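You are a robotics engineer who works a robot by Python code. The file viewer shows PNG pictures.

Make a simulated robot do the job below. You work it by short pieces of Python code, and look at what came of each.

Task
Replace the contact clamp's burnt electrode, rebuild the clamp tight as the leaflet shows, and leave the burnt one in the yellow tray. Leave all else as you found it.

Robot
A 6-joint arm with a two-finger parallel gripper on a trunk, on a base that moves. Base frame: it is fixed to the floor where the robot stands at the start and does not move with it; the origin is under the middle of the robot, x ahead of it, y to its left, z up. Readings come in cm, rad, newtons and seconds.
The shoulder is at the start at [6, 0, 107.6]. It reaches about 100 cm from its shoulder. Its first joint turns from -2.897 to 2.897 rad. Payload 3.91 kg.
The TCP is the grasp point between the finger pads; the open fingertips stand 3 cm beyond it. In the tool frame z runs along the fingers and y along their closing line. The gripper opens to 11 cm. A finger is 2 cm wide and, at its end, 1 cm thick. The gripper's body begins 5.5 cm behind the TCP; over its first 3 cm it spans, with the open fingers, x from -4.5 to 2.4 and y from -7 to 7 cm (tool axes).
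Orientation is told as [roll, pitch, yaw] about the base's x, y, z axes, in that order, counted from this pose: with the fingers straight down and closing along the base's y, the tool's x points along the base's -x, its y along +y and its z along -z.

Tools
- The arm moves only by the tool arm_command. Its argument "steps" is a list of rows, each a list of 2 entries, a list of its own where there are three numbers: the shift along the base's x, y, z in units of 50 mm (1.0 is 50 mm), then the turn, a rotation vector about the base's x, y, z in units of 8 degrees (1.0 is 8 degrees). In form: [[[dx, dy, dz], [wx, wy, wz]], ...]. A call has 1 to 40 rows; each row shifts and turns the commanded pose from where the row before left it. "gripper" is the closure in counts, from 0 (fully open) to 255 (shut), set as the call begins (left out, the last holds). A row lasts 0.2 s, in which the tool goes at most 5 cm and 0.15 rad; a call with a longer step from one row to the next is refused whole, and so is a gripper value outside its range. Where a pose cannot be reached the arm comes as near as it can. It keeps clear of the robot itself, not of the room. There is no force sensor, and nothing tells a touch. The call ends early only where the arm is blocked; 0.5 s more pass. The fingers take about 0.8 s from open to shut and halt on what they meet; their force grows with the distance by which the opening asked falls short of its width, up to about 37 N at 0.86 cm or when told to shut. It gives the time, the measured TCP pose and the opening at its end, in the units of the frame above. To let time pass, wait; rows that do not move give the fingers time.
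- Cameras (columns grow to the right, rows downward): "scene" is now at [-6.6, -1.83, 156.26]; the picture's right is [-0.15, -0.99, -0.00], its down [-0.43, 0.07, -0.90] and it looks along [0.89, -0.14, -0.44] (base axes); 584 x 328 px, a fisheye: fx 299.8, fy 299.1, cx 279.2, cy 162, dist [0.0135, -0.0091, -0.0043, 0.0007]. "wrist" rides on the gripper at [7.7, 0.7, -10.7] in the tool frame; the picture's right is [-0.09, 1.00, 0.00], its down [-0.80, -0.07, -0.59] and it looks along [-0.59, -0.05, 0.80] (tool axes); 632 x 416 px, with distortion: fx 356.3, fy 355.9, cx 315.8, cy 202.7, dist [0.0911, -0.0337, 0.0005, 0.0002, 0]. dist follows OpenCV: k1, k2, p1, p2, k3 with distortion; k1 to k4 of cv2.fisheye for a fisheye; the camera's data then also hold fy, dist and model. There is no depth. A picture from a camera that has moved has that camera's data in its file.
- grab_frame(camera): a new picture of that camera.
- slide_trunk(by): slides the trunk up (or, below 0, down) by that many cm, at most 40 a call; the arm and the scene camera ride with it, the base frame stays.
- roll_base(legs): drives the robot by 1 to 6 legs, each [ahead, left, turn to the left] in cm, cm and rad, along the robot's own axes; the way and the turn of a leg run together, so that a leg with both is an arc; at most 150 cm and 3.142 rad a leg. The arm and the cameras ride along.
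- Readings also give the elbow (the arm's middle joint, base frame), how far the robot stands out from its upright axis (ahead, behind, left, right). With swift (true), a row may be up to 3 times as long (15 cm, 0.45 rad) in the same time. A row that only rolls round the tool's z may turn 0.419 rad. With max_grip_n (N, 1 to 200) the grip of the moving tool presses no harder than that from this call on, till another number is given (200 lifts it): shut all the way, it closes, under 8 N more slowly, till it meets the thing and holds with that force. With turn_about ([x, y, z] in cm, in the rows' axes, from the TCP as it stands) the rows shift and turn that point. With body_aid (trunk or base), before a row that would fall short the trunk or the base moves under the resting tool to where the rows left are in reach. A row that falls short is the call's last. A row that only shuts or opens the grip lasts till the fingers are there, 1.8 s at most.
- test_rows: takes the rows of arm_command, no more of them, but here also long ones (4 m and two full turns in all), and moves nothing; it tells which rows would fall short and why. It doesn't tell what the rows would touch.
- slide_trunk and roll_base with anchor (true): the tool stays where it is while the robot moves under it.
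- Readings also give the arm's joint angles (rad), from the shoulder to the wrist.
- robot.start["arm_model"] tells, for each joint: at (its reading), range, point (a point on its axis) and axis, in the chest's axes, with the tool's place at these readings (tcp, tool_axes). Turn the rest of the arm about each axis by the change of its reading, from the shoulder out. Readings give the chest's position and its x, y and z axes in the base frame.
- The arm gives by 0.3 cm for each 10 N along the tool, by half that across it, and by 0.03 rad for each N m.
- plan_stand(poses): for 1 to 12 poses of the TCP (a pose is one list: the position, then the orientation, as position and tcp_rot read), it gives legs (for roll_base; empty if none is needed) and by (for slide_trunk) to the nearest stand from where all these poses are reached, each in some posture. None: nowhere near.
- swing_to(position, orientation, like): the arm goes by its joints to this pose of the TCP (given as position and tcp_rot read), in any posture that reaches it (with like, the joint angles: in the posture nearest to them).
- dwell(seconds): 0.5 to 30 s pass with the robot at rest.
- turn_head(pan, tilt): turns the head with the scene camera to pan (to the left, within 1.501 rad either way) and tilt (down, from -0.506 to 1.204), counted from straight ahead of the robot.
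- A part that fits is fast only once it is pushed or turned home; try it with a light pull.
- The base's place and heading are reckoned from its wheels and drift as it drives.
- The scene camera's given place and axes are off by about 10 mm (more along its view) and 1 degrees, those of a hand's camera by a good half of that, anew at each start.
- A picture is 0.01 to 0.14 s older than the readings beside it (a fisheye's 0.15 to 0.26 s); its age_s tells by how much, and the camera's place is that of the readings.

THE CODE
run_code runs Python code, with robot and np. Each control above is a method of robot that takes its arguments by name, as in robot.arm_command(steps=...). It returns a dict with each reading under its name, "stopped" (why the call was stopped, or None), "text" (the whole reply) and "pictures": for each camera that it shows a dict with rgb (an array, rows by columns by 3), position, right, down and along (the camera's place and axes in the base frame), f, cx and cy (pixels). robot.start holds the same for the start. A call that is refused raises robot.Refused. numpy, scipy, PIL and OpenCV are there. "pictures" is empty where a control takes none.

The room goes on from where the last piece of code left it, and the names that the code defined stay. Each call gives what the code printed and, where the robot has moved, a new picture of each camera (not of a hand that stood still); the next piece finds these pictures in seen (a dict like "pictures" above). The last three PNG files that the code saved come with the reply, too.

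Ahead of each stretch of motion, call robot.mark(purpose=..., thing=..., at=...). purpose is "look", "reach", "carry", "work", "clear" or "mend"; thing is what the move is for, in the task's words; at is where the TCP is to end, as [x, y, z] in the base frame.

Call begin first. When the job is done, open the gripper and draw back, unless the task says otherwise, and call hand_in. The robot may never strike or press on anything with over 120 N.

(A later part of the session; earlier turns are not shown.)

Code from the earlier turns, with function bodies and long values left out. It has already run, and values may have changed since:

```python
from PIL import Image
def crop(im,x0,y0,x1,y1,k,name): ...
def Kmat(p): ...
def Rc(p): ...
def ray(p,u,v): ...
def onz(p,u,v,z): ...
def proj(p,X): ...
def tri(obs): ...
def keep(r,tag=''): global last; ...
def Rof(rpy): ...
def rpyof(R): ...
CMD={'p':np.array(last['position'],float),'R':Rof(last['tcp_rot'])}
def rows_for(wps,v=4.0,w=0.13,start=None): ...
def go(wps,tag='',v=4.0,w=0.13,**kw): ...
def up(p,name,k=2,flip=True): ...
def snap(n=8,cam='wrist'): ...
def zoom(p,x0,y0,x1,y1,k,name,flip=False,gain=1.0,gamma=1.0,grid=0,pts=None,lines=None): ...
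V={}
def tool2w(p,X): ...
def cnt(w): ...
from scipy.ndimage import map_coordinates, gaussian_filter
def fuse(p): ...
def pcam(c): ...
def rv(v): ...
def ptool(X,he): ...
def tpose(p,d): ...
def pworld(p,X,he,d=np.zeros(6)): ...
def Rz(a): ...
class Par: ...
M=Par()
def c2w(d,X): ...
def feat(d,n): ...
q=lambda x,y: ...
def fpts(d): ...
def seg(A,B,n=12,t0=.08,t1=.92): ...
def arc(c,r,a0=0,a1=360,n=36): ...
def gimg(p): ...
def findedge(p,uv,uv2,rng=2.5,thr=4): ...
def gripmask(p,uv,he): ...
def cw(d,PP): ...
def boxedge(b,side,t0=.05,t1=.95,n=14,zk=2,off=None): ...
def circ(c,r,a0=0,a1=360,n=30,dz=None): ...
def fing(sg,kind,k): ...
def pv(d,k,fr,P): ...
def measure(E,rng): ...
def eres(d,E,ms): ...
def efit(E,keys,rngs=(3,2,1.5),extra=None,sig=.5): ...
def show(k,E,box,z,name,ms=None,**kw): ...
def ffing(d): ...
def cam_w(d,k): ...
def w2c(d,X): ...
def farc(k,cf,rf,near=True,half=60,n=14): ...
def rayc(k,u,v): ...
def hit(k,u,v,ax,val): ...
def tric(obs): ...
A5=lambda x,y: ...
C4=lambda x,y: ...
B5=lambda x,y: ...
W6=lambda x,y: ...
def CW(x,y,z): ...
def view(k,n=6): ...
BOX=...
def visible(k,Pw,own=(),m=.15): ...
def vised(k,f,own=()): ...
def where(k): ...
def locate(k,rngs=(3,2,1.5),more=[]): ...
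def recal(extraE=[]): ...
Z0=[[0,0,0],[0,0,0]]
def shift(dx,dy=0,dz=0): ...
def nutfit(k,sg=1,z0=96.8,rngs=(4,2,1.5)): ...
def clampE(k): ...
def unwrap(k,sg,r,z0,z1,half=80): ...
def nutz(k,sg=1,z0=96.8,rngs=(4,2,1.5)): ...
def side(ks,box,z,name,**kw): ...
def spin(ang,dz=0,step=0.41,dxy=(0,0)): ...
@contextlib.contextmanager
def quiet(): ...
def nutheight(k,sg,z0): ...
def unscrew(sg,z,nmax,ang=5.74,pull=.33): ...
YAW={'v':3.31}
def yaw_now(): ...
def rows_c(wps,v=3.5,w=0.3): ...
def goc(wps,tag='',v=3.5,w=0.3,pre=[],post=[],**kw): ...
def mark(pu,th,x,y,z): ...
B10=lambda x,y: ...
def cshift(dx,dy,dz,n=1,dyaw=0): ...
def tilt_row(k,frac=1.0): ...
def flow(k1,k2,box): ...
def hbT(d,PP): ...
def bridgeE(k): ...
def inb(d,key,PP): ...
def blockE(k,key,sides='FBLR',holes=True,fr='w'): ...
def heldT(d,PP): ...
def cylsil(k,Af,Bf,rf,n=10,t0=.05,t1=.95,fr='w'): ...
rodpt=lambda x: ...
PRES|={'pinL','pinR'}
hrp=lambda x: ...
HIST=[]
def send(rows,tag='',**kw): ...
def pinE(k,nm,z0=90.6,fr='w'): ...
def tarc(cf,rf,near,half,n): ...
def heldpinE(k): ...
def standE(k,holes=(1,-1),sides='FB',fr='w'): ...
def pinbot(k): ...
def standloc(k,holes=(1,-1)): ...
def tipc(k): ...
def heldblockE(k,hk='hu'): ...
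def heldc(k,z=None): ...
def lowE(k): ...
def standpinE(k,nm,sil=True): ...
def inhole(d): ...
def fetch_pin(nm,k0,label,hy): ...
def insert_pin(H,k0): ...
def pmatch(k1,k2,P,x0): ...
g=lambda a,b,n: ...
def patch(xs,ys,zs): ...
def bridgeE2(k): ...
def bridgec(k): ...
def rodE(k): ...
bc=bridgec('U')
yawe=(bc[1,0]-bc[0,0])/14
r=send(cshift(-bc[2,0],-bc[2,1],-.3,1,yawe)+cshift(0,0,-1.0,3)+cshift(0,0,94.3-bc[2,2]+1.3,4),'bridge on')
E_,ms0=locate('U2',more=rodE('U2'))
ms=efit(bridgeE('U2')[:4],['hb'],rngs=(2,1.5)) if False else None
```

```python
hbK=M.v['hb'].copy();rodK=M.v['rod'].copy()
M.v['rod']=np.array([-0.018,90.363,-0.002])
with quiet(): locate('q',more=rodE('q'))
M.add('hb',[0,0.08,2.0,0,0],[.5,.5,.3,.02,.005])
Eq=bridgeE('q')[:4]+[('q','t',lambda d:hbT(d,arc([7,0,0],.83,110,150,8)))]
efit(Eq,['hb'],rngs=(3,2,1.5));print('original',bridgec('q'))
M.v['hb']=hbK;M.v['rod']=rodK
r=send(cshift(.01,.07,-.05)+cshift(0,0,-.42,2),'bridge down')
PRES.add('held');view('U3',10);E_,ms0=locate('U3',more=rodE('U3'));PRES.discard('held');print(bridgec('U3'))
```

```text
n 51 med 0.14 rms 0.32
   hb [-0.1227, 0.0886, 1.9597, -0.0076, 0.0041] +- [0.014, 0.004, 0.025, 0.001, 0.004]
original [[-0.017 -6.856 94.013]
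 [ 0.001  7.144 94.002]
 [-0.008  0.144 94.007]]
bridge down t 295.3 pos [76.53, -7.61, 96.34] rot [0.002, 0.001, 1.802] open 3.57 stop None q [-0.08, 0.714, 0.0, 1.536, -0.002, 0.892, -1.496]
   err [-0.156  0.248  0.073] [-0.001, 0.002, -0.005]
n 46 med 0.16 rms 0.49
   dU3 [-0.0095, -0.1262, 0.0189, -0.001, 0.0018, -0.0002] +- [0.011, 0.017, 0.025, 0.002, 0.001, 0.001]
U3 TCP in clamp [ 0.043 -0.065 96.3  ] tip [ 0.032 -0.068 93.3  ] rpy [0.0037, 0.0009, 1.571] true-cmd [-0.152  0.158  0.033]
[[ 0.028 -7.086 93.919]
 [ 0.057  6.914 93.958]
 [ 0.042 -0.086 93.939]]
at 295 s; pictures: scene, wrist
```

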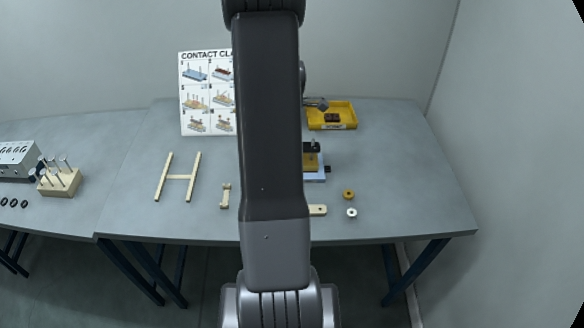

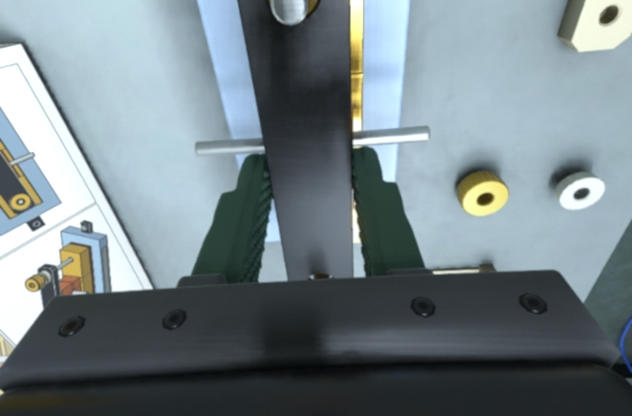

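```python
M.add('rbh',.9,.05)
def bridgeE3(k,a0=115,a1=245):
    return bridgeE(k)[:4]+[(k,'t',lambda d:hbT(d,arc([7,0,1.0],float(d['rbh']),a0,a1,14)))]
M.add('hb',[-.08,0,2.36,0,0],[.5,.5,.3,.02,.005]);ms=efit(bridgeE3('U'),['hb','rbh'],rngs=(2,1.5));print(bridgec('U3'))
def ov(k): return [(k,'t',lambda d:hbT(d,arc([7,0,0],float(d['rbh']),90,270,24))),(k,'t',lambda d:hbT(d,arc([-7,0,0],float(d['rbh']),-50,50,12))),(k,'w',lambda d:cw(d,arc([0,-7,96.5],.5)))]
show('U3',ov('U3'),(255,0,335,40),14,'a.png',gamma=.6);show('U3',ov('U3'),(295,262,345,290),14,'b.png',gamma=.6)
side(['q','U3'],(255,0,335,40),9,'c.png',gamma=.6)
```

```text
n 55 med 0.16 rms 0.45
   hb [-0.0909, -0.0086, 2.3708, 0.0016, -0.0041] +- [0.039, 0.004, 0.026, 0.001, 0.004]
   rbh 0.8725 +- 0.035
[[ 0.034 -6.976 93.907]
 [ 0.053  7.024 93.951]
 [ 0.043  0.024 93.929]]
at 295 s; pictures: a.png, b.png, c.png
```

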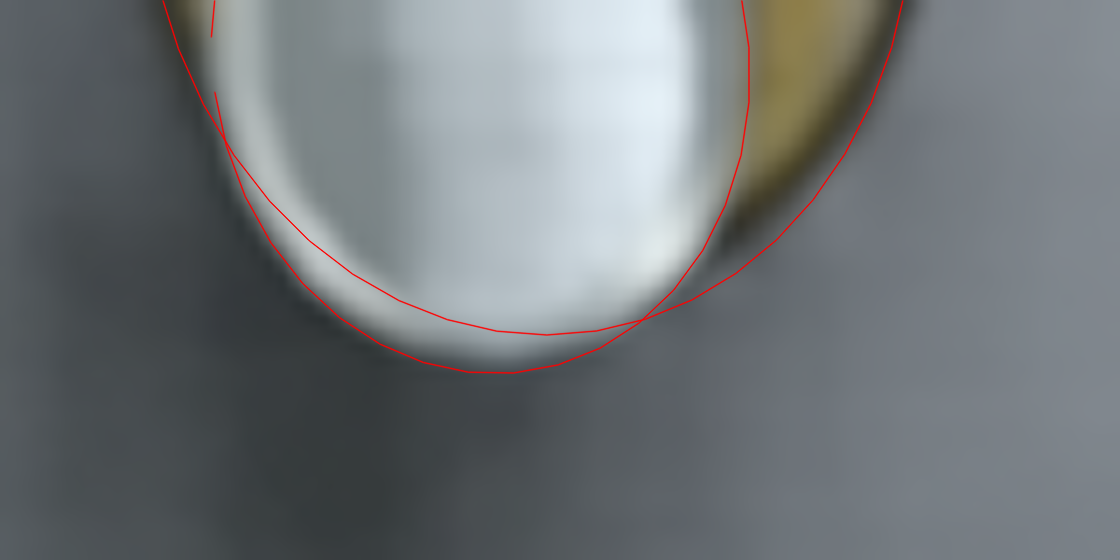

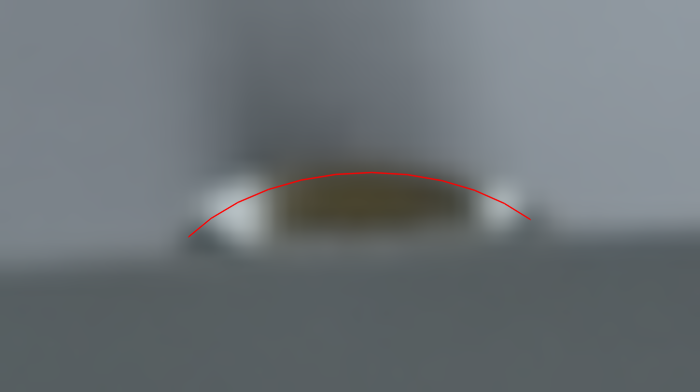

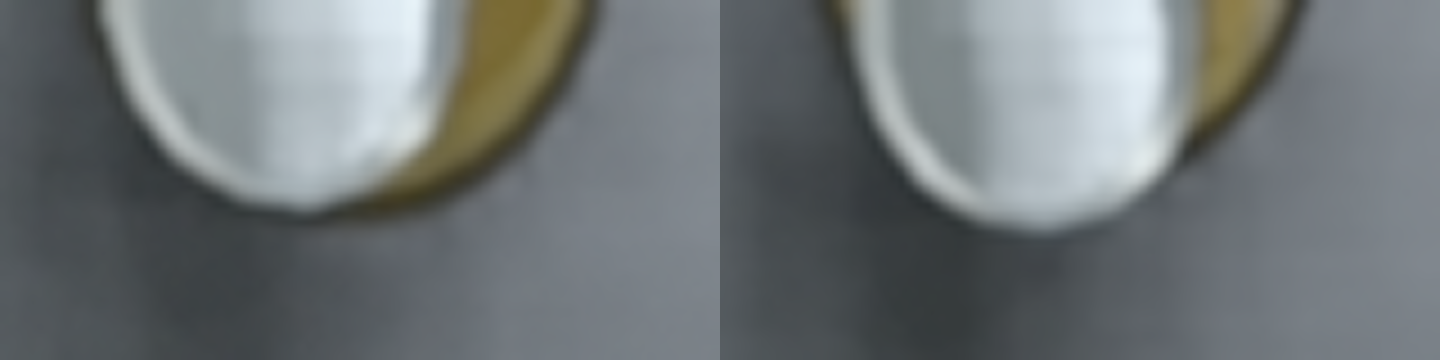

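```python
M.add('bo',[0,0,93.95,0],[.3,.3,.01,.02]);M.add('rbt',.9,.1)
def bridgeW(k,holes=(1,-1),ends=(1,-1)):
    E=[(k,'w',lambda d:inb(d,'bo',seg([1.8,5,0],[1.8,-5,0],16)))]
    E+=[(k,'w',lambda d,sg=sg:inb(d,'bo',seg([-1.1,sg*9,0],[1.1,sg*9,0],8))) for sg in ends]
    E+=[(k,'w',lambda d,sg=sg:inb(d,'bo',arc([0,sg*7,0],float(d['rbt']),110,250,14))) for sg in holes]
    return E
for k,h,e in(('n',(-1,),(-1,)),('n2',(1,),(1,)),('o',(),(1,))):
    M.v['bo']=np.array([0,0,93.95,0]);ms=efit(bridgeW(k,h,e),['bo','rbt'],rngs=(3,2,1.5))
    if k=='n2':show(k,bridgeW(k,h,e),(260,70,370,170),10,'a.png',ms,gamma=.6)
M.add('hb',[-.1,0.08,2.0,0,0],[.5,.5,.3,.02,.005]);M.add('rbh',.8725,.002)
Eq=bridgeE3('q',112,150);ms=efit(Eq,['hb'],rngs=(3,2,1.5));print('original',bridgec('q'));show('q',Eq,(255,0,335,40),14,'b.png',ms,gamma=.6)
```

```text
n 37 med 0.11 rms 0.21
   bo [-0.0051, -0.0303, 93.949, -0.0068] +- [0.01, 0.009, 0.01, 0.003]
   rbt 0.8375 +- 0.018
n 36 med 0.13 rms 0.2
   bo [-0.0081, 0.0196, 93.9488, 0.0038] +- [0.01, 0.009, 0.01, 0.003]
   rbt 0.8506 +- 0.02
n 20 med 0.05 rms 0.09
   bo [0.0021, -0.0316, 93.95, -0.003] +- [0.013, 0.009, 0.01, 0.005]
   rbt 0.9 +- 0.1
n 58 med 0.15 rms 0.26
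   hb [-0.2217, 0.0904, 1.9566, -0.0073, 0.0045] +- [0.01, 0.004, 0.025, 0.001, 0.004]
original [[-0.019 -6.757 94.019]
 [ 0.002  7.243 94.003]
 [-0.009  0.243 94.011]]
at 295 s; pictures: a.png, b.png
```

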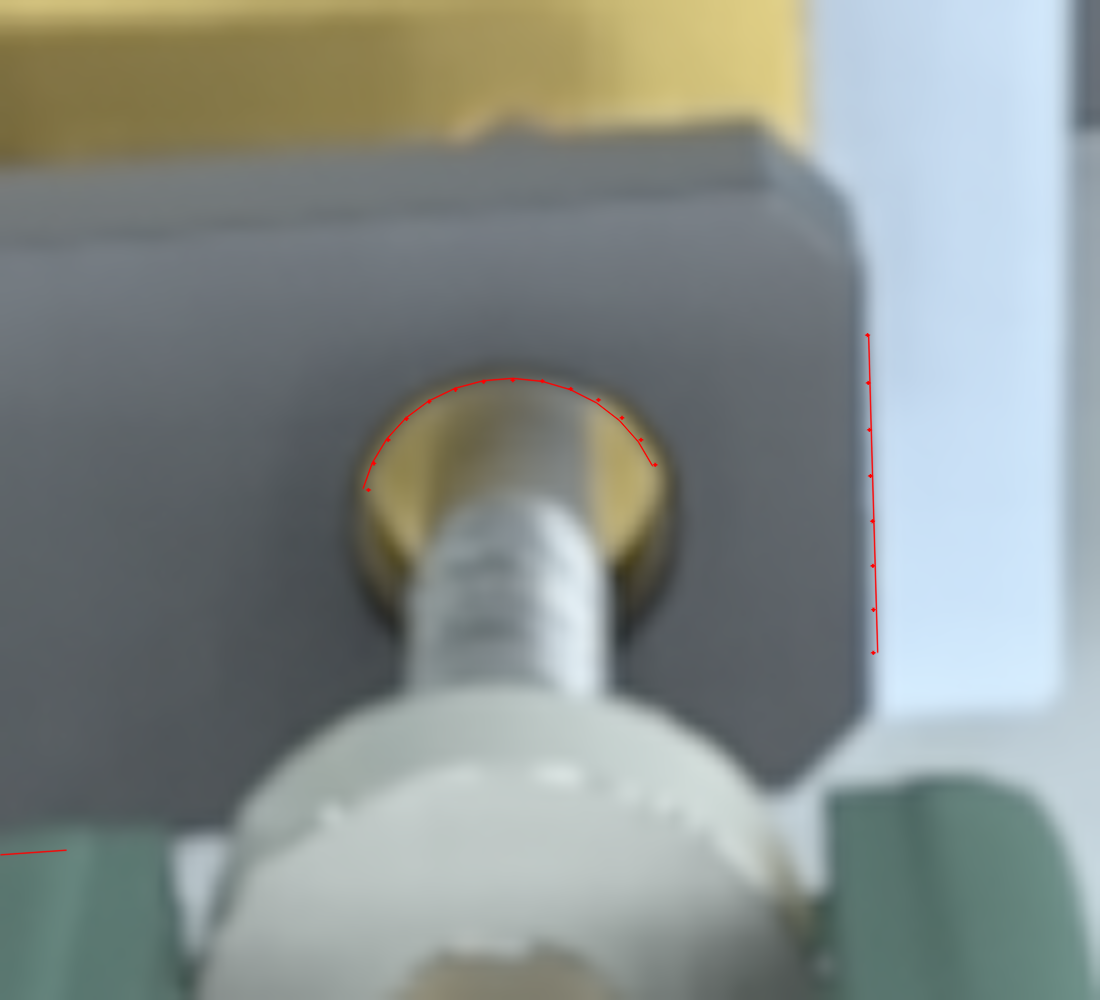

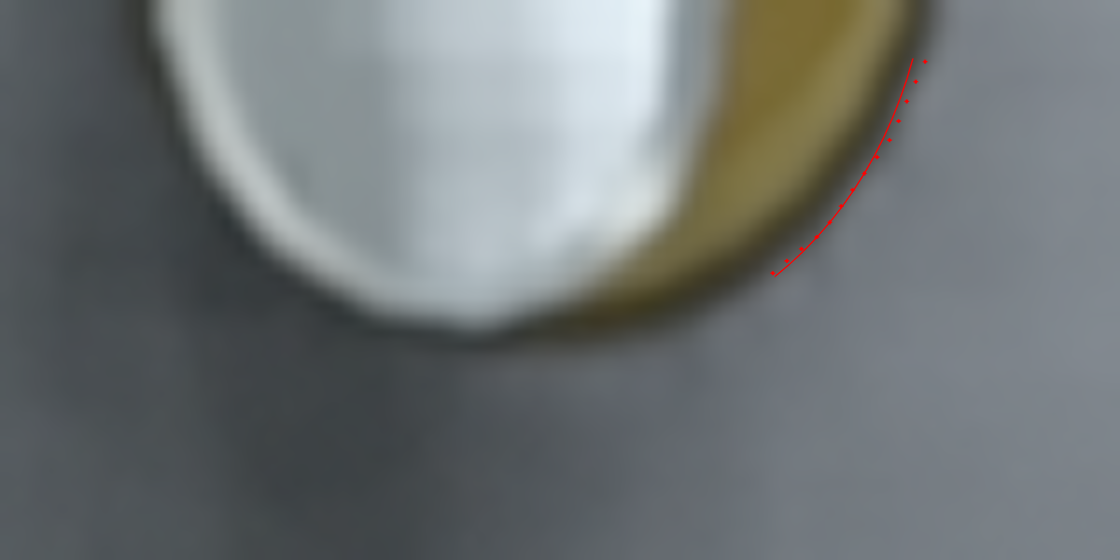

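```python
M.v['hb']=hbK;M.add('rbh',.83,.01)
r=send(cshift(-.03,.08,.15)+[Z0]+cshift(0,0,-.13),'nudge')
PRES.add('held');view('U4',10);E_,ms0=locate('U4',more=rodE('U4'));PRES.discard('held');print(bridgec('U4'))
side(['q','U3','U4'],(255,0,335,40),7,'c.png',gamma=.6)
```

```text
nudge t 296.1 pos [76.52, -7.61, 96.34] rot [0.002, 0.001, 1.802] open 3.57 stop None q [-0.08, 0.714, 0.0, 1.538, -0.002, 0.89, -1.496]
   err [-0.119  0.177  0.053] [-0.001, 0.002, -0.005]
n 52 med 0.23 rms 0.77
   dU4 [-0.0609, -0.0295, 0.0397, 0.0022, -0.0004, 0.0028] +- [0.011, 0.011, 0.022, 0.001, 0.001, 0.001]
U4 TCP in clamp [ 0.003  0.045 96.321] tip [ 0.002  0.05  93.321] rpy [0.0004, -0.0017, 1.5741] true-cmd [-0.169  0.184  0.034]
[[ 0.016 -6.97  93.922]
 [ 0.004  7.029 93.998]
 [ 0.01   0.029 93.96 ]]
at 296 s; pictures: scene, wrist, c.png
```

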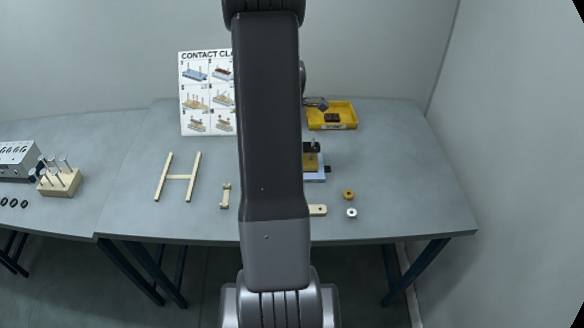

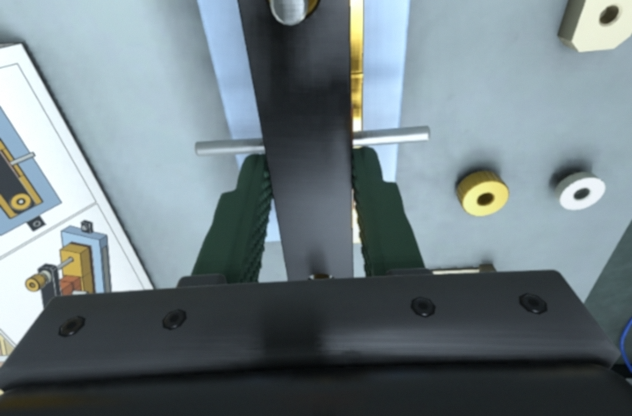

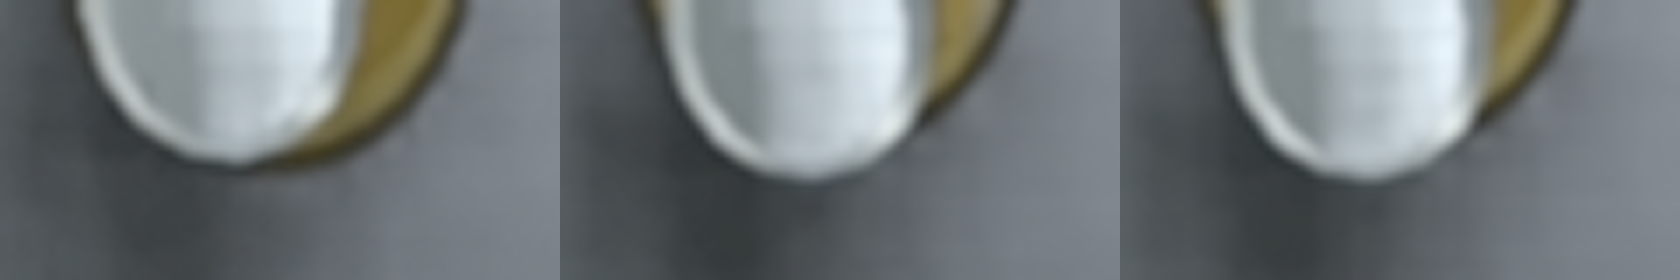

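```python
def radial(k,c,angs,rs):
    A,Rr=np.meshgrid(np.radians(angs),rs,indexing='ij')
    P=np.stack([c[0]+Rr*np.cos(A),c[1]+Rr*np.sin(A),0*A+c[2]],-1).reshape(-1,3)
    uv=pv(M.v,k,'w',c2w(M.v,P));L=V[k]['f32'].mean(2)
    return map_coordinates(L,uv[:,::-1].T,order=3,mode='nearest').reshape(A.shape),uv.reshape(*A.shape,2)
for k in('q','q2','U3','U4'):
    rs=np.arange(.35,.65,.004);an=np.arange(30,125,10);pr,uv=radial(k,[0,-7,96.45],an,rs)
    g_=gaussian_filter(np.gradient(pr,axis=1),(0,3));re=rs[g_.argmin(1)]
    A=np.c_[np.cos(np.radians(an)),np.sin(np.radians(an))];cs=np.linalg.lstsq(A,re-.47,rcond=None)[0]
    rs=np.arange(.7,1.1,.004);an2=np.arange(125,170,7);pr,uv=radial(k,[0,-7,93.95],an2,rs);rh_=rs[gaussian_filter(pr,(0,3)).argmin(1)]
    print(k,'stud',re.round(2),cs.round(3),'hole',rh_.round(2),'hole-stud radial',(rh_-np.c_[np.cos(np.radians(an2)),np.sin(np.radians(an2))]@cs).round(3), uv[-1,50].round(0))
```

```text
q stud [0.47 0.46 0.45 0.45 0.43 0.43 0.43 0.42 0.43 0.43] [ 0.021 -0.041] hole [0.9  0.91 0.91 0.91 0.92 0.9  0.88] hole-stud radial [0.949 0.952 0.954 0.952 0.953 0.937 0.909] [321.  -5.]
q2 stud [0.52 0.52 0.53 0.53 0.54 0.54 0.55 0.54 0.54 0.53] [0.01  0.073] hole [1.01 1.   0.99 0.98 0.96 0.92 0.89] hole-stud radial [0.954 0.952 0.951 0.947 0.935 0.904 0.885] [319.  -9.]
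U3 stud [0.49 0.49 0.49 0.48 0.48 0.47 0.47 0.47 0.48 0.48] [0.015 0.007] hole [0.79 0.8  0.8  0.81 0.82 0.84 0.81] hole-stud radial [0.795 0.801 0.811 0.82  0.834 0.848 0.825] [321.  -3.]
U4 stud [0.53 0.54 0.56 0.57 0.58 0.57 0.59 0.58 0.59 0.58] [-0.003  0.117] hole [0.9  0.89 0.9  0.89 0.89 0.85 0.83] hole-stud radial [0.799 0.803 0.817 0.824 0.832 0.809 0.799] [321.  -8.]
at 296 s; pictures: none, as the robot has not moved
```

```python
def holestud(k,zb):
    rs=np.arange(.3,.7,.004);an=np.arange(30,125,10);pr,uv=radial(k,[0,-7,96.45],an,rs)
    re=rs[gaussian_filter(np.gradient(pr,axis=1),(0,3)).argmin(1)]
    cs=np.linalg.lstsq(np.c_[np.cos(np.radians(an)),np.sin(np.radians(an))],re-.47,rcond=None)[0]
    rs=np.arange(.65,1.2,.004);an2=np.arange(125,150,7);pr,uv=radial(k,[0,-7,zb],an2,rs);rh_=rs[gaussian_filter(pr,(0,3)).argmin(1)]
    d_=rh_-np.c_[np.cos(np.radians(an2)),np.sin(np.radians(an2))]@cs-.952
    print(k,'stud offset',cs.round(3),'radial diff to original',d_.round(3));return d_
r=send(cshift(0,0,.4)+cshift(0,.02,0)+[Z0],'ease')
PRES.add('held');view('U5',10);locate('U5',more=rodE('U5'));PRES.discard('held');bc=bridgec('U5');print(bc);holestud('U5',bc[0,2]+.03)
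```

```text
ease t 296.9 pos [76.62, -7.51, 96.5] rot [0.0, -0.001, 1.802] open 3.57 stop None q [-0.084, 0.709, 0.0, 1.538, 0.0, 0.894, -1.494]
   err [-0.014  0.257 -0.187] [0.001, 0.0, -0.005]
n 45 med 0.13 rms 0.46
   dU5 [-0.0693, -0.0915, 0.0208, -0.0005, 0.0023, 0.0002] +- [0.018, 0.017, 0.026, 0.002, 0.002, 0.001]
U5 TCP in clamp [ 0.028  0.036 96.525] tip [ 0.02   0.037 93.525] rpy [0.0028, -0.0003, 1.5709] true-cmd [-0.138  0.162 -0.162]
[[ 0.014 -6.982 94.136]
 [ 0.045  7.018 94.192]
 [ 0.029  0.018 94.164]]
U5 stud offset [0.017 0.002] radial diff to original [-0.058 -0.057 -0.051 -0.054]
at 297 s; pictures: scene, wrist
```

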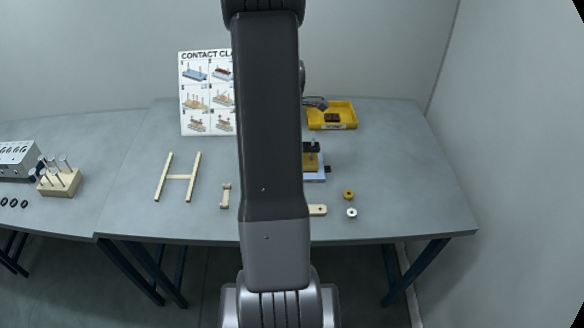

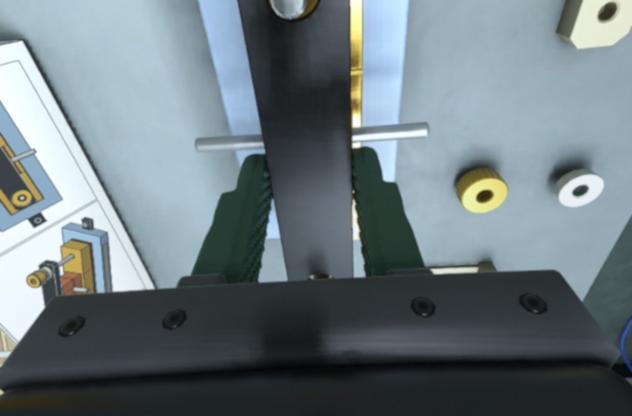

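```python
r=send(cshift(0,0,-.36,2),'down')
PRES.add('held');view('U6',8);locate('U6',more=rodE('U6'));PRES.discard('held');bc=bridgec('U6');print(bc);d_=holestud('U6',93.95)
assert abs(d_.mean()+.03)<.08
mark("clear","bridge",0,0,100.5)
r=send([Z0],'release',gripper=cnt(4.8))
PRES.add('bridge')
mark("reach","left bushing",-18.5,8,88.1)
OFF=np.array([-0.05,0.25,-0.15])
r=goc([(0,0,100.8,np.pi/2,2.3),(-7,3,101,0.9),(-16.5,7.5,96,0.2),(-18.5,8,92,0,1.5)],'to bushL',w=.148,gripper=cnt(4.2))
view('W',8);where('W');zoom(V['W'],260,80,365,180,8,'a.png',grid=10)
```

```text
down t 297.5 pos [76.54, -7.51, 96.31] rot [0.002, 0.001, 1.802] open 3.57 stop None q [-0.084, 0.712, 0.0, 1.539, -0.002, 0.888, -1.492]
   err [-0.094  0.257 -0.017] [-0.001, 0.002, -0.005]
n 45 med 0.12 rms 0.41
   dU6 [-0.0168, -0.0444, -0.0051, 0.0, 0.0008, -0.0009] +- [0.011, 0.017, 0.025, 0.002, 0.001, 0.001]
U6 TCP in clamp [-0.049  0.05  96.312] tip [-0.058  0.047 93.312] rpy [0.0028, 0.0011, 1.5711] true-cmd [-0.217  0.158 -0.015]
[[-0.063 -6.971 93.933]
 [-0.034  7.029 93.969]
 [-0.048  0.029 93.951]]
U6 stud offset [0.013 0.009] radial diff to original [-0.014 -0.008  0.002  0.008]
release t 298.3 pos [76.43, -7.58, 96.13] rot [0.003, 0.003, 1.801] open 4.78 stop None q [-0.084, 0.717, 0.0, 1.539, -0.002, 0.888, -1.492]
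   err [-0.204  0.187 -0.197] [-0.004, 0.002, -0.006]
to bushL t 301.9 pos [56.51, -4.23, 92.14] rot [-0.005, -0.001, 0.219] open 4.17 stop None q [-0.38, 0.55, 0.0, 2.108, -0.009, 0.483, 0.393]
   err [-0.182  0.089 -0.01 ] [-0.005, -0.002, -0.011]
   in clamp frame [-18.665   7.873  92.14 ]
W TCP in clamp [-18.727   7.869  92.176] tip [-18.722   7.855  89.176] rpy [-0.0046, -0.0016, -0.011] true-cmd [-0.241  0.071  0.026]
at 302 s; pictures: scene, wrist, a.png
```

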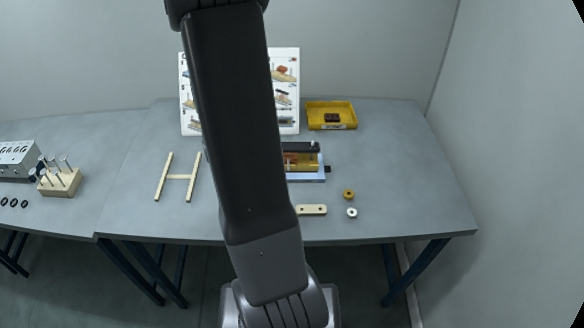

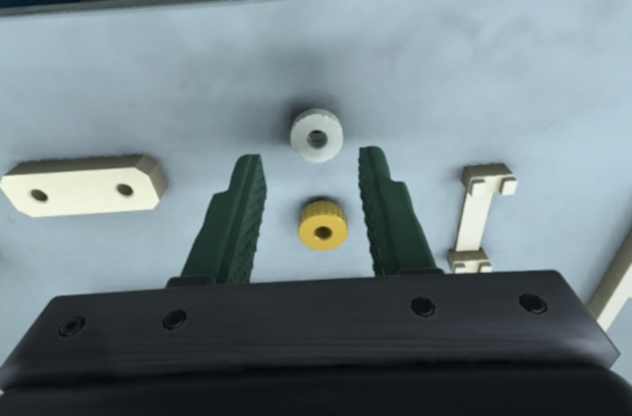

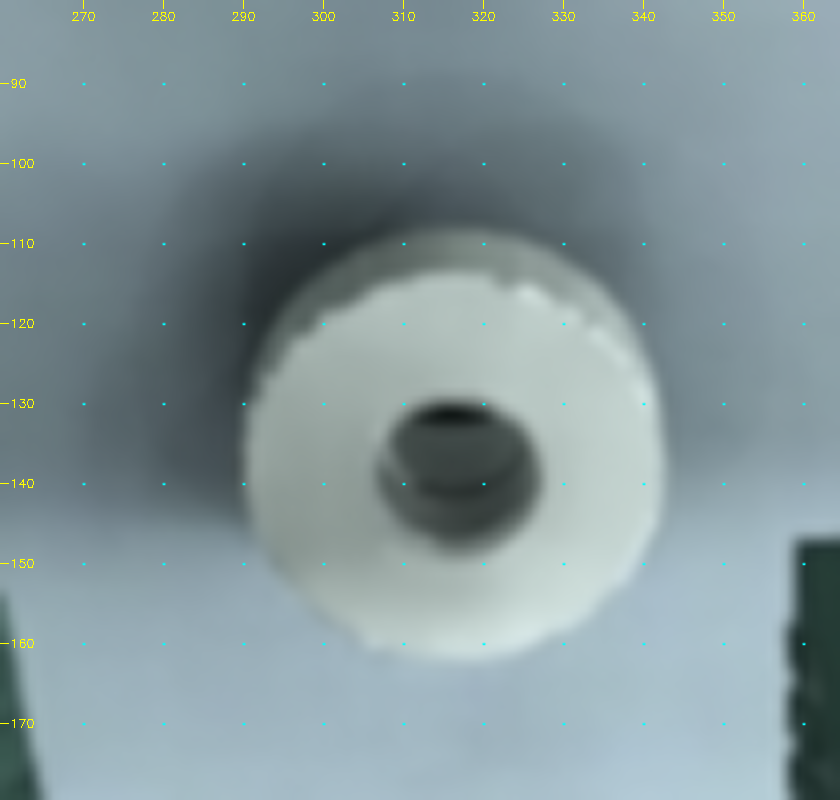

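```python
import inspect
print(hit('W',316.5,138.5,2,85.85), CMD, YAW, OFF)
```

```text
[-18.582   8.105  85.85 ] {'p': array([56.692, -4.319, 92.15 ]), 'R': array([[-0.974, -0.228, -0.   ],
       [-0.228,  0.974, -0.   ],
       [-0.   , -0.   , -1.   ]])} {'v': 0.22972328963381491} [-0.05  0.25 -0.15]
at 302 s; pictures: none, as the robot has not moved
```

```python
zoom(V['W'],250,90,390,220,6,'a.png',grid=10)
Image.fromarray(V['W']['rgb']).save('b.png')
print([ (h['tag'],np.round(w2c(M.v,h['p1'])[0],2).tolist()) for h in HIST[-12:]])
print([k for k in M.v.keys()][-80:])
print(list(V.keys()))
```

```text
[('up', [0.24, -0.29, 100.62]), ('to bridge', [-8.49, 33.8, 92.6]), ('bridge in', [-8.2, 33.84, 88.75]), ('grip', [-8.2, 33.84, 88.85]), ('over studs', [-0.01, -0.25, 100.8]), ('bridge on', [0.15, -0.32, 96.74]), ('bridge down', [0.16, -0.25, 96.27]), ('nudge', [0.13, -0.17, 96.29]), ('ease', [0.13, -0.15, 96.69]), ('down', [0.13, -0.15, 96.33]), ('release', [0.13, -0.15, 96.33]), ('to bushL', [-18.51, 7.75, 92.15])]
['rpt', 'dB', 'dB2', 'dB3', 'hp', 'PL', 'st', 'rst', 'sth', 'dC', 'dC2', 'dC3', 'dC4', 'dC5', 'dD', 'dD2', 'dD3', 'dD4', 'dE', 'dE2', 'dE3', 'dE4', 'dE5', 'dF', 'dF2', 'dF3', 'dG', 'hl', 'dH', 'dH2', 'dH3', 'dI', 'nw', 'dI2', 'dI3', 'dJ', 'dJ2', 'dJ3', 'dJ4', 'dJ5', 'dK', 'hL', 'hR', 'dL', 'sL', 'sR', 'dM', 'dM2', 'dM3', 'dN', 'dN2', 'dN3', 'dL2', 'dO', 'dP', 'dP2', 'dP3', 'dP4', 'dP5', 'dP6', 'dQ', 'dQ2', 'dQ3', 'dQ4', 'dR', 'dR2', 'dR3', 'dS', 'dT', 'dT2', 'dT3', 'dU', 'dU2', 'dU3', 'bo', 'rbt', 'dU4', 'dU5', 'dU6', 'dW']
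['a', 'b', 'c', 'w', 'd', 'e', 'f', 'f2', 'g', 'h', 'i', 'i2', 'j', 'k', 'l', 'm', 'n', 'i3', 'o', 'n2', 'p', 'q', 'q2', 'q3', 'r', 's', 's2', 't', 'u', 'u2', 'u3', 'v', 'v2', 'x', 'y', 'y2', 'y3', 'z', 'z2', 'z3', 'A', 'B', 'B2', 'B3', 'C', 'C2', 'C3', 'C4', 'C5', 'D', 'D2', 'D3', 'D4', 'E', 'E2', 'E3', 'E4', 'E5', 'F', 'F2', 'F3', 'G', 'H', 'H2', 'H3', 'I', 'I2', 'I3', 'J', 'J2', 'J3', 'J4', 'J5', 'K', 'L', 'M', 'M2', 'M3', 'N', 'N2', 'N3', 'L2', 'O', 'P', 'P2', 'P3', 'P4', 'P5', 'P6', 'Q', 'Q2', 'Q3', 'Q4', 'R', 'R2', 'R3', 'S', 'T', 'T2', 'T3', 'U', 'U2', 'U3', 'U4', 'U5', 'U6', 'W']
at 302 s; pictures: a.png, b.png
```

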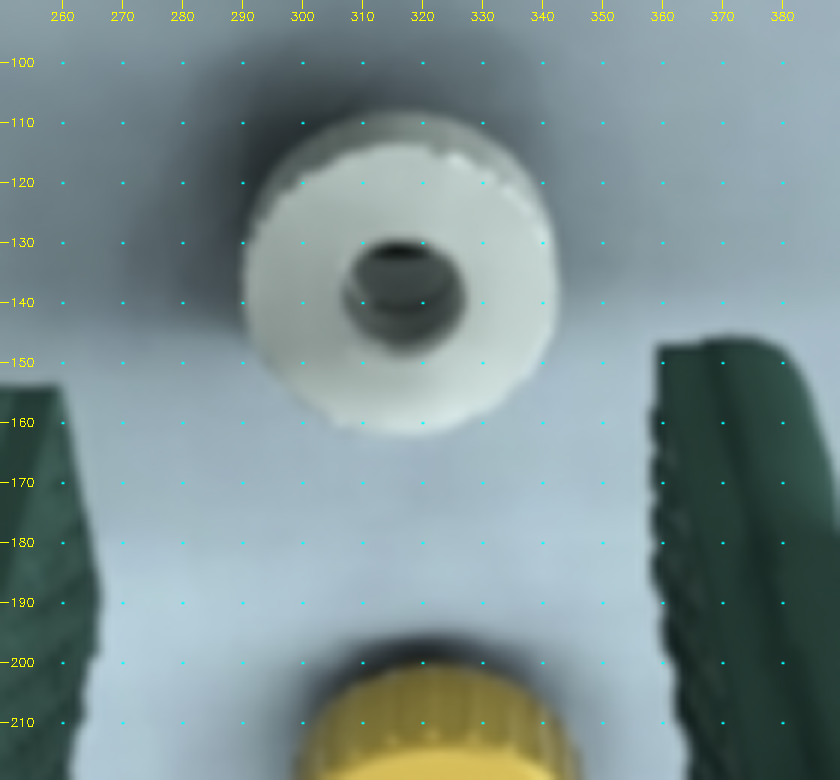

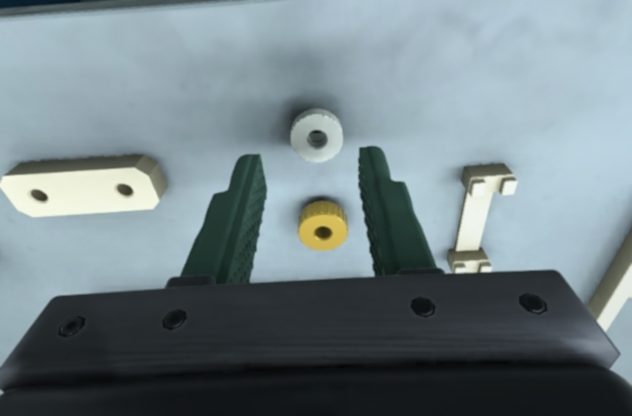

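```python
print([ (k,M.v[k]) for k in M.v if k.startswith('r') and np.size(M.v[k])==1])
print(PRES, BOX)
```

```text
[('rn', array(1.594)), ('rh', array(0.392)), ('rb', array(1.417)), ('rbore', array(0.599)), ('rbh', array(0.83)), ('rho', array(0.445)), ('rpin', array(0.395)), ('rr', array(0.395)), ('rp', array(0.412)), ('rpt', array(0.379)), ('rst', array(0.406)), ('rbt', array(0.9))]
{'rod', 'pinL', 'studL', 'bridge', 'lower', 'studR', 'pinR', 'upper', 'brass'} {'brass': ([-2.75, -9, 85.7], [2.75, 9, 88.6]), 'lower': ([-2, -2.7, 88], [2, 2.7, 90.23]), 'upper': ([-2, -2.7, 90.5], [2, 2.7, 92.93]), 'bridge': ([-1.8, -9, 92.93], [1.8, 9, 93.95]), 'nutL': ([-1.6, 5.4, 94], [1.6, 8.6, 96.75]), 'nutR': ([-1.6, -8.6, 94], [1.6, -5.4, 96.75]), 'rod': ([-6, -0.4, 89.9], [6, 0.4, 90.7]), 'studL': ([-0.5, 6.5, 88.6], [0.5, 7.5, 96.5]), 'studR': ([-0.5, -7.5, 88.6], [0.5, -6.5, 96.5]), 'nutLx': ([-1.6, 5.4, 94], [1.6, 8.6, 97]), 'nutRx': ([-1.6, -8.6, 94], [1.6, -5.4, 97]), 'bushL': ([-1.4, 5.6, 93.9], [1.4, 8.4, 94.75]), 'bushR': ([-1.4, -8.4, 93.9], [1.4, -5.6, 94.75]), 'held': ([-1.8, -9, 93.2], [1.8, 9, 94.3]), 'pinL': ([-0.4, 1.3, 90], [0.4, 2.1, 92.5]), 'pinR': ([-0.4, -2.1, 90], [0.4, -1.3, 92.5])}
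at 302 s; pictures: none, as the robot has not moved
```

```python
M.add('bL',[-18.58,8.1,85.85])
E=[('W','w',lambda d:cw(d,arc(d['bL'],1.4,-100,100,24))),('W','w',lambda d:cw(d,arc(d['bL']-[0,0,.8],1.4,130,230,16)))]
ms=efit(E,['bL'],(3,2,1.5))
show('W',E,(270,90,360,180),8,'a.png',ms)
where('W')
for h in HIST:
    if any(w in h['tag'].lower() for w in ['bush']) : print(h['tag'],np.round(w2c(M.v,h['p1'])[0],2),np.round(w2c(M.v,np.array(h['r']['position']))[0],2),h['r'].get('opening'))
print([ (i,h['tag']) for i,h in enumerate(HIST)])
```

```text
n 38 med 0.1 rms 0.23
   bL [-18.456, 8.081, 85.6822] +- [0.028, 0.008, 0.059]
W TCP in clamp [-18.727   7.869  92.176] tip [-18.722   7.855  89.176] rpy [-0.0046, -0.0016, -0.011] true-cmd [-0.241  0.071  0.026]
to bushL [-18.51   7.75  92.15] [-18.66   7.87  92.14] 4.17
[(0, 'pinL in'), (1, 'centre'), (2, 'grip'), (3, 'lift'), (4, 'over stand'), (5, 'approach'), (6, 'enter'), (7, 'seat'), (8, 'release'), (9, 'to pinR'), (10, 'pinR in'), (11, 'centre'), (12, 'grip'), (13, 'lift'), (14, 'over stand'), (15, 'approach'), (16, 'enter'), (17, 'seat'), (18, 'release'), (19, 'up'), (20, 'to burnt'), (21, 'burnt in'), (22, 'grip'), (23, 'lift'), (24, 'over tray'), (25, 'burnt down'), (26, 'release'), (27, 'up'), (28, 'to new'), (29, 'new in'), (30, 'deeper'), (31, 'grip'), (32, 'over pocket'), (33, 'approach'), (34, 'enter'), (35, 'seat'), (36, 'press'), (37, 'release'), (38, 'up'), (39, 'to pinL'), (40, 'pin in'), (41, 'grip'), (42, 'over hole'), (43, 'approach'), (44, 'enter'), (45, 'seat'), (46, 'release'), (47, 'to pinR'), (48, 'pin in'), (49, 'centre'), (50, 'grip'), (51, 'over hole'), (52, 'approach'), (53, 'enter'), (54, 'seat'), (55, 'release'), (56, 'up'), (57, 'to rod'), (58, 'rod in'), (59, 'centre'), (60, 'grip'), (61, 'lift'),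 (62, 'over groove'), (63, 'rod down'), (64, 'release'), (65, 'up'), (66, 'up'), (67, 'to upper'), (68, 'upper in'), (69, 'grip'), (70, 'over pins'), (71, 'align'), (72, 'enter'), (73, 'seat'), (74, 'release'), (75, 'up'), (76, 'to bridge'), (77, 'bridge in'), (78, 'grip'), (79, 'over studs'), (80, 'bridge on'), (81, 'bridge down'), (82, 'nudge'), (83, 'ease'), (84, 'down'), (85, 'release'), (86, 'to bushL')]
at 302 s; pictures: a.png
```

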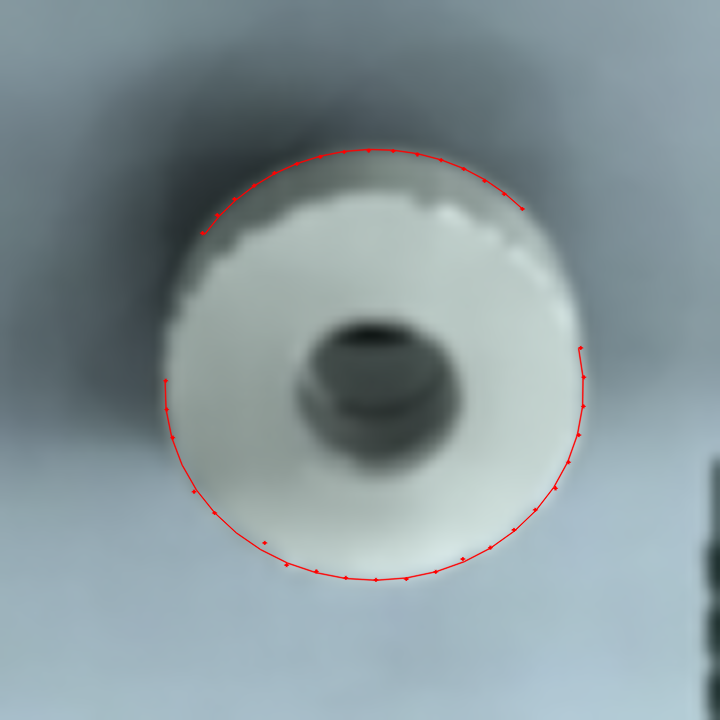

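```python
mark('reach','left bushing',-18.52,8.09,88.15)
r=send(cshift(.10,.13,-3.9,3),'bushL in')
view('W2');where('W2')
M.add('bL2',[-18.5,8.09,85.8])
E=[('W2','w',lambda d:cw(d,arc(d['bL2'],1.4,-60,60,16))),('W2','w',lambda d:cw(d,arc(d['bL2']-[0,0,.8],1.4,130,230,16)))]
ms=efit(E,['bL2'],(5,3,1.5))
show('W2',E,(240,100,400,240),5,'a.png',ms)
```

```text
bushL in t 303.1 pos [56.54, -3.9, 88.05] rot [-0.005, 0.001, 0.22] open 4.17 stop None q [-0.387, 0.682, 0.0, 2.115, -0.01, 0.344, 0.4]
   err [-0.219  0.27  -0.2  ] [-0.005, -0.0, -0.01]
W2 TCP in clamp [-18.592   8.152  88.061] tip [-18.591   8.139  85.061] rpy [-0.0044, -0.0003, -0.0104] true-cmd [-0.241  0.228 -0.189]
n 31 med 0.14 rms 0.23
   bL2 [-18.3802, 8.0747, 85.6031] +- [0.027, 0.01, 0.045]
at 303 s; pictures: scene, wrist, a.png
```

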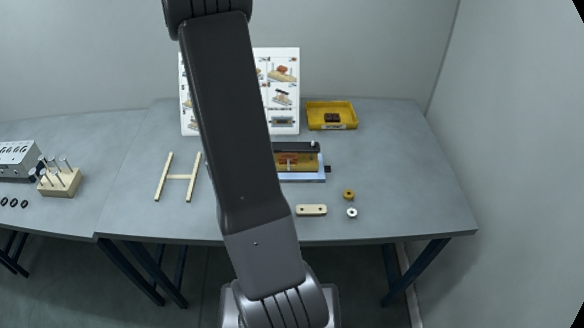

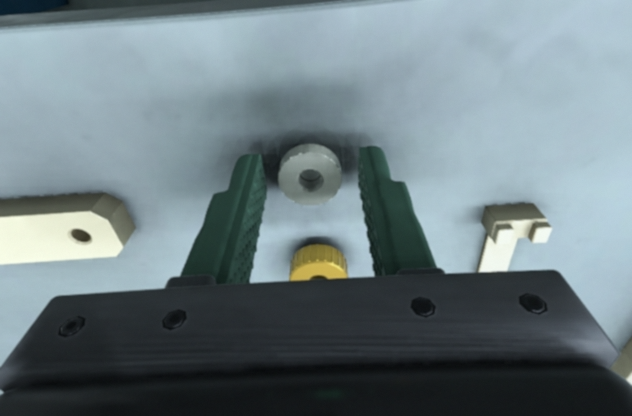

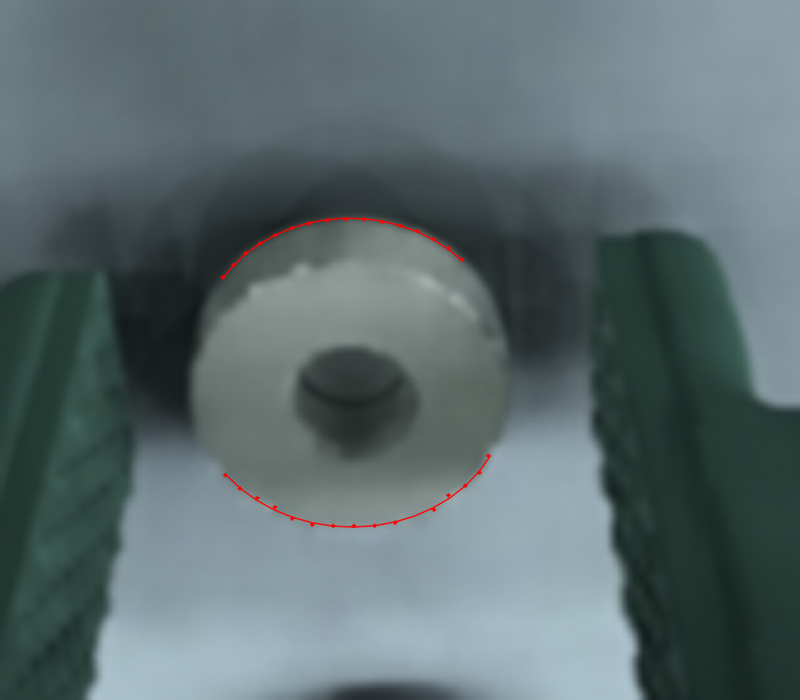

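```python
r=send([Z0],'grip',gripper=255,max_grip_n=20)
view('W3',4)
if 2.55<r['opening']<2.9:
    mark('carry','left bushing',0,7,97.05)
    r=goc([(-18.4,8.1,91,0,3.0),(-14,7.8,97,0),(-5,7.2,101.8,0),(-0.1,7,101.3,0,2.5)],'over studL',w=.148)
    view('X');E,ms=locate('X');show('X',E,(150,60,480,300),3,'a.png',ms)
    side(['W3','X','m'],(255,125,370,225),4,'b.png')
```

```text
grip t 304.6 pos [56.6, -3.96, 88.15] rot [-0.007, 0.002, 0.221] open 2.72 stop None q [-0.386, 0.682, 0.0, 2.112, -0.01, 0.351, 0.4]
   err [-0.159  0.21  -0.1  ] [-0.007, 0.0, -0.009]
over studL t 306.9 pos [74.51, -0.99, 101.33] rot [-0.007, 0.004, 0.221] open 2.72 stop None q [-0.223, 0.628, 0.0, 1.51, -0.005, 1.007, 0.23]
   err [-0.326  0.113 -0.12 ] [-0.008, 0.002, -0.009]
   in clamp frame [ -0.4    6.93 101.33]
n 84 med 0.25 rms 0.38
   dX [-0.0512, 0.0372, -0.0495, 0.0007, 0.0006, 0.0014] +- [0.02, 0.022, 0.02, 0.001, 0.001, 0.001]
X TCP in clamp [ -0.426   6.947 101.254] tip [-0.437  6.931 98.254] rpy [-0.0055, 0.0036, -0.0078] true-cmd [-0.356  0.124 -0.196]
at 307 s; pictures: scene, wrist, a.png, b.png
```

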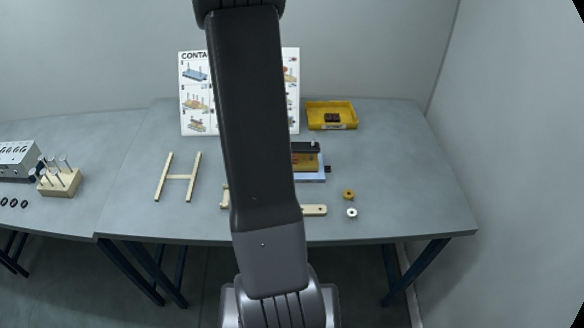

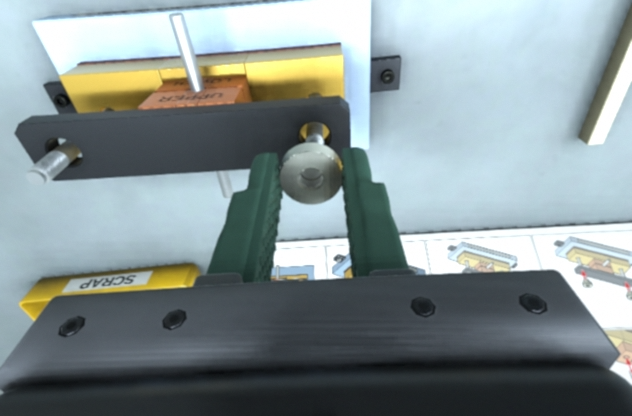

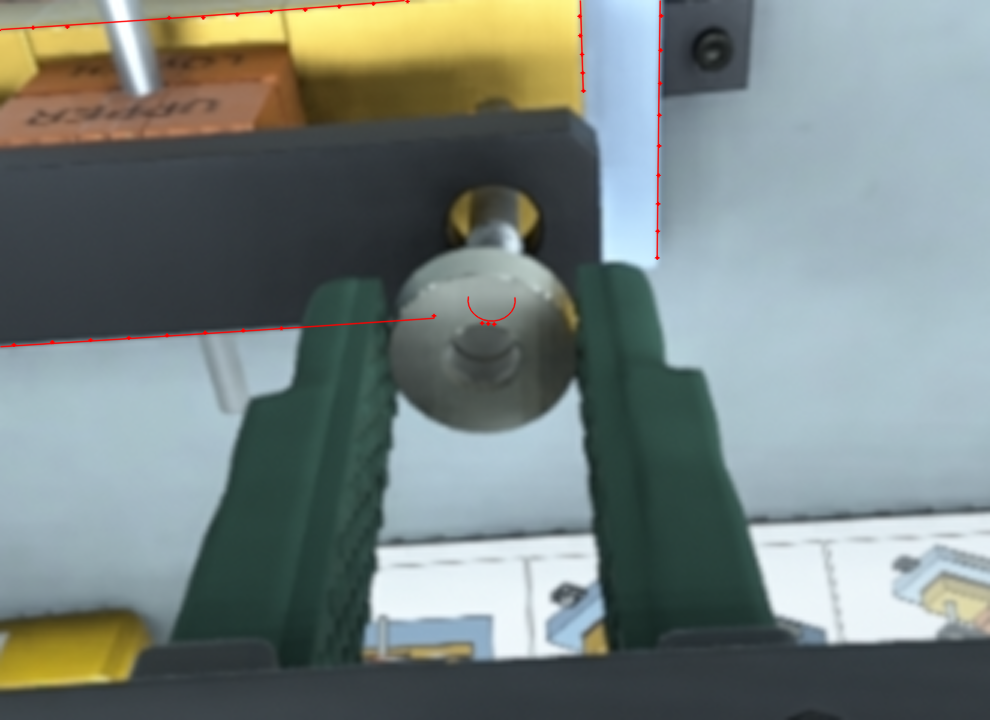

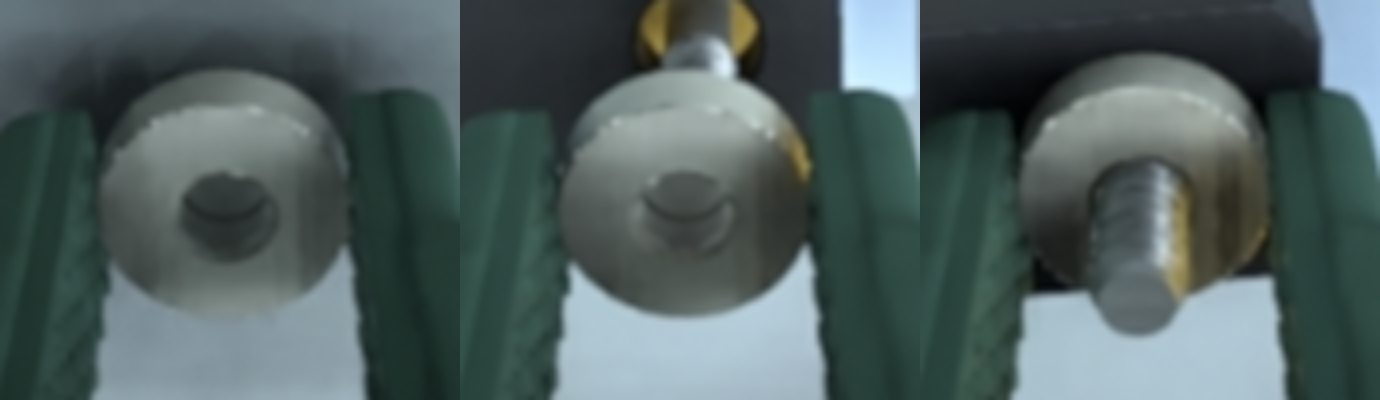

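```python
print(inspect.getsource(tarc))
def heldfit(k,r=1.41,h=.8,init=(0,0,2.3),rngs=(5,3,1.5),fixz=None,name='hb'):
    M.add(name,list(init))
    # tool frame: +x toward camera, z down
    E=[(k,'t',lambda d:arc(d[name],r,180-60,180+60,16)),(k,'t',lambda d:arc(d[name]+[0,0,h],r,-50,50,16))]
    with quiet():
        ms=efit(E,[name],rngs,extra=(None if fixz is None else (lambda d:(d[name][2]-fixz)/.002)))
    return M.v[name].copy(),E,ms
for k in ['m','n','n2','W3','X']:
    a,E,ms=heldfit(k); b,_,_=heldfit(k,fixz=2.25);c,_,_=heldfit(k,fixz=2.35)
    t,R=tpose(V[k],M.v['d'+k])
    print(k,a.round(3),b.round(3),c.round(3),'->',w2c(M.v,t+R@a)[0].round(3),w2c(M.v,t+R@b)[0].round(3),w2c(M.v,t+R@c)[0].round(3))
a,E,ms=heldfit('X');show('X',E,(260,120,360,220),7,'a.png',ms)
```

```text
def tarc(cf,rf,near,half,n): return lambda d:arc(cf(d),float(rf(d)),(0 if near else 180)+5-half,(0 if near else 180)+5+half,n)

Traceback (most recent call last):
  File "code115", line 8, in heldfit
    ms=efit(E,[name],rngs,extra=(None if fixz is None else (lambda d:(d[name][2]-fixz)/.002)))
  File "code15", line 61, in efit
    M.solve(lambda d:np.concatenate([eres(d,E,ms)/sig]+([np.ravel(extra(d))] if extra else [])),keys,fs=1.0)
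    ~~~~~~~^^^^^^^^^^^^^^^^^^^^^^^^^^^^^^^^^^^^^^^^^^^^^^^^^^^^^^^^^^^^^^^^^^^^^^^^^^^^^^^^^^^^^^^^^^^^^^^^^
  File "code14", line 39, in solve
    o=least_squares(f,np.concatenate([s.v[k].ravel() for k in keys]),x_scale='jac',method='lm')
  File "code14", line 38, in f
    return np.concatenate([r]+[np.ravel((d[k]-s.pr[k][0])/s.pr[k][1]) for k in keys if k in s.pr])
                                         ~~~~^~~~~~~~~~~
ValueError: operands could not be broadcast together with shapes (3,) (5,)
at 307 s; pictures: none, as the robot has not moved
```

```python
def heldfit(k,r=1.41,h=.8,init=(0,0,2.3),rngs=(5,3,1.5),fixz=None,name='hbb'):
    M.add(name,list(init))
    E=[(k,'t',lambda d:arc(d[name],r,185-60,185+60,16)),(k,'t',lambda d:arc(d[name]+[0,0,h],r,5-50,5+50,16))]
    with quiet():
        ms=efit(E,[name],rngs,extra=(None if fixz is None else (lambda d:(d[name][2]-fixz)/.002)))
    return M.v[name].copy(),E,ms
for k in ['m','n','n2','W3','X']:
    a,E,ms=heldfit(k); b,_,_=heldfit(k,fixz=2.25);c,_,_=heldfit(k,fixz=2.35)
    t,R=tpose(V[k],M.v['d'+k])
    print(k,a.round(3),b.round(3),c.round(3),'->',w2c(M.v,t+R@a)[0].round(3),w2c(M.v,t+R@b)[0].round(3),w2c(M.v,t+R@c)[0].round(3))
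a,E,ms=heldfit('X');show('X',E,(260,120,360,220),7,'a.png',ms)
```

```text
m [0.32  0.037 1.838] [0.126 0.012 2.25 ] [0.078 0.007 2.35 ] -> [-0.183  7.074 95.162] [ 0.009  7.049 94.749] [ 0.056  7.044 94.649]
n [-0.244 -0.012  2.634] [-0.241 -0.012  2.629] [-0.24  -0.012  2.627] -> [ 0.06  -7.07  99.145] [ 0.057 -7.07  99.15 ] [ 0.056 -7.07  99.152]
n2 [-0.033 -0.014  2.596] [-0.029 -0.014  2.59 ] [-0.028 -0.013  2.587] -> [ 0.206  7.033 99.057] [ 0.202  7.033 99.063] [ 0.201  7.033 99.065]
W3 [-0.216 -0.017  2.555] [-0.212 -0.016  2.547] [-0.21  -0.016  2.543] -> [-18.329   7.99   85.554] [-18.333   7.99   85.561] [-18.335   7.99   85.565]
X [-0.2   -0.016  2.538] [-0.196 -0.015  2.531] [-0.194 -0.015  2.527] -> [-0.236  6.916 98.716] [-0.24   6.917 98.722] [-0.242  6.917 98.726]
at 307 s; pictures: a.png
```

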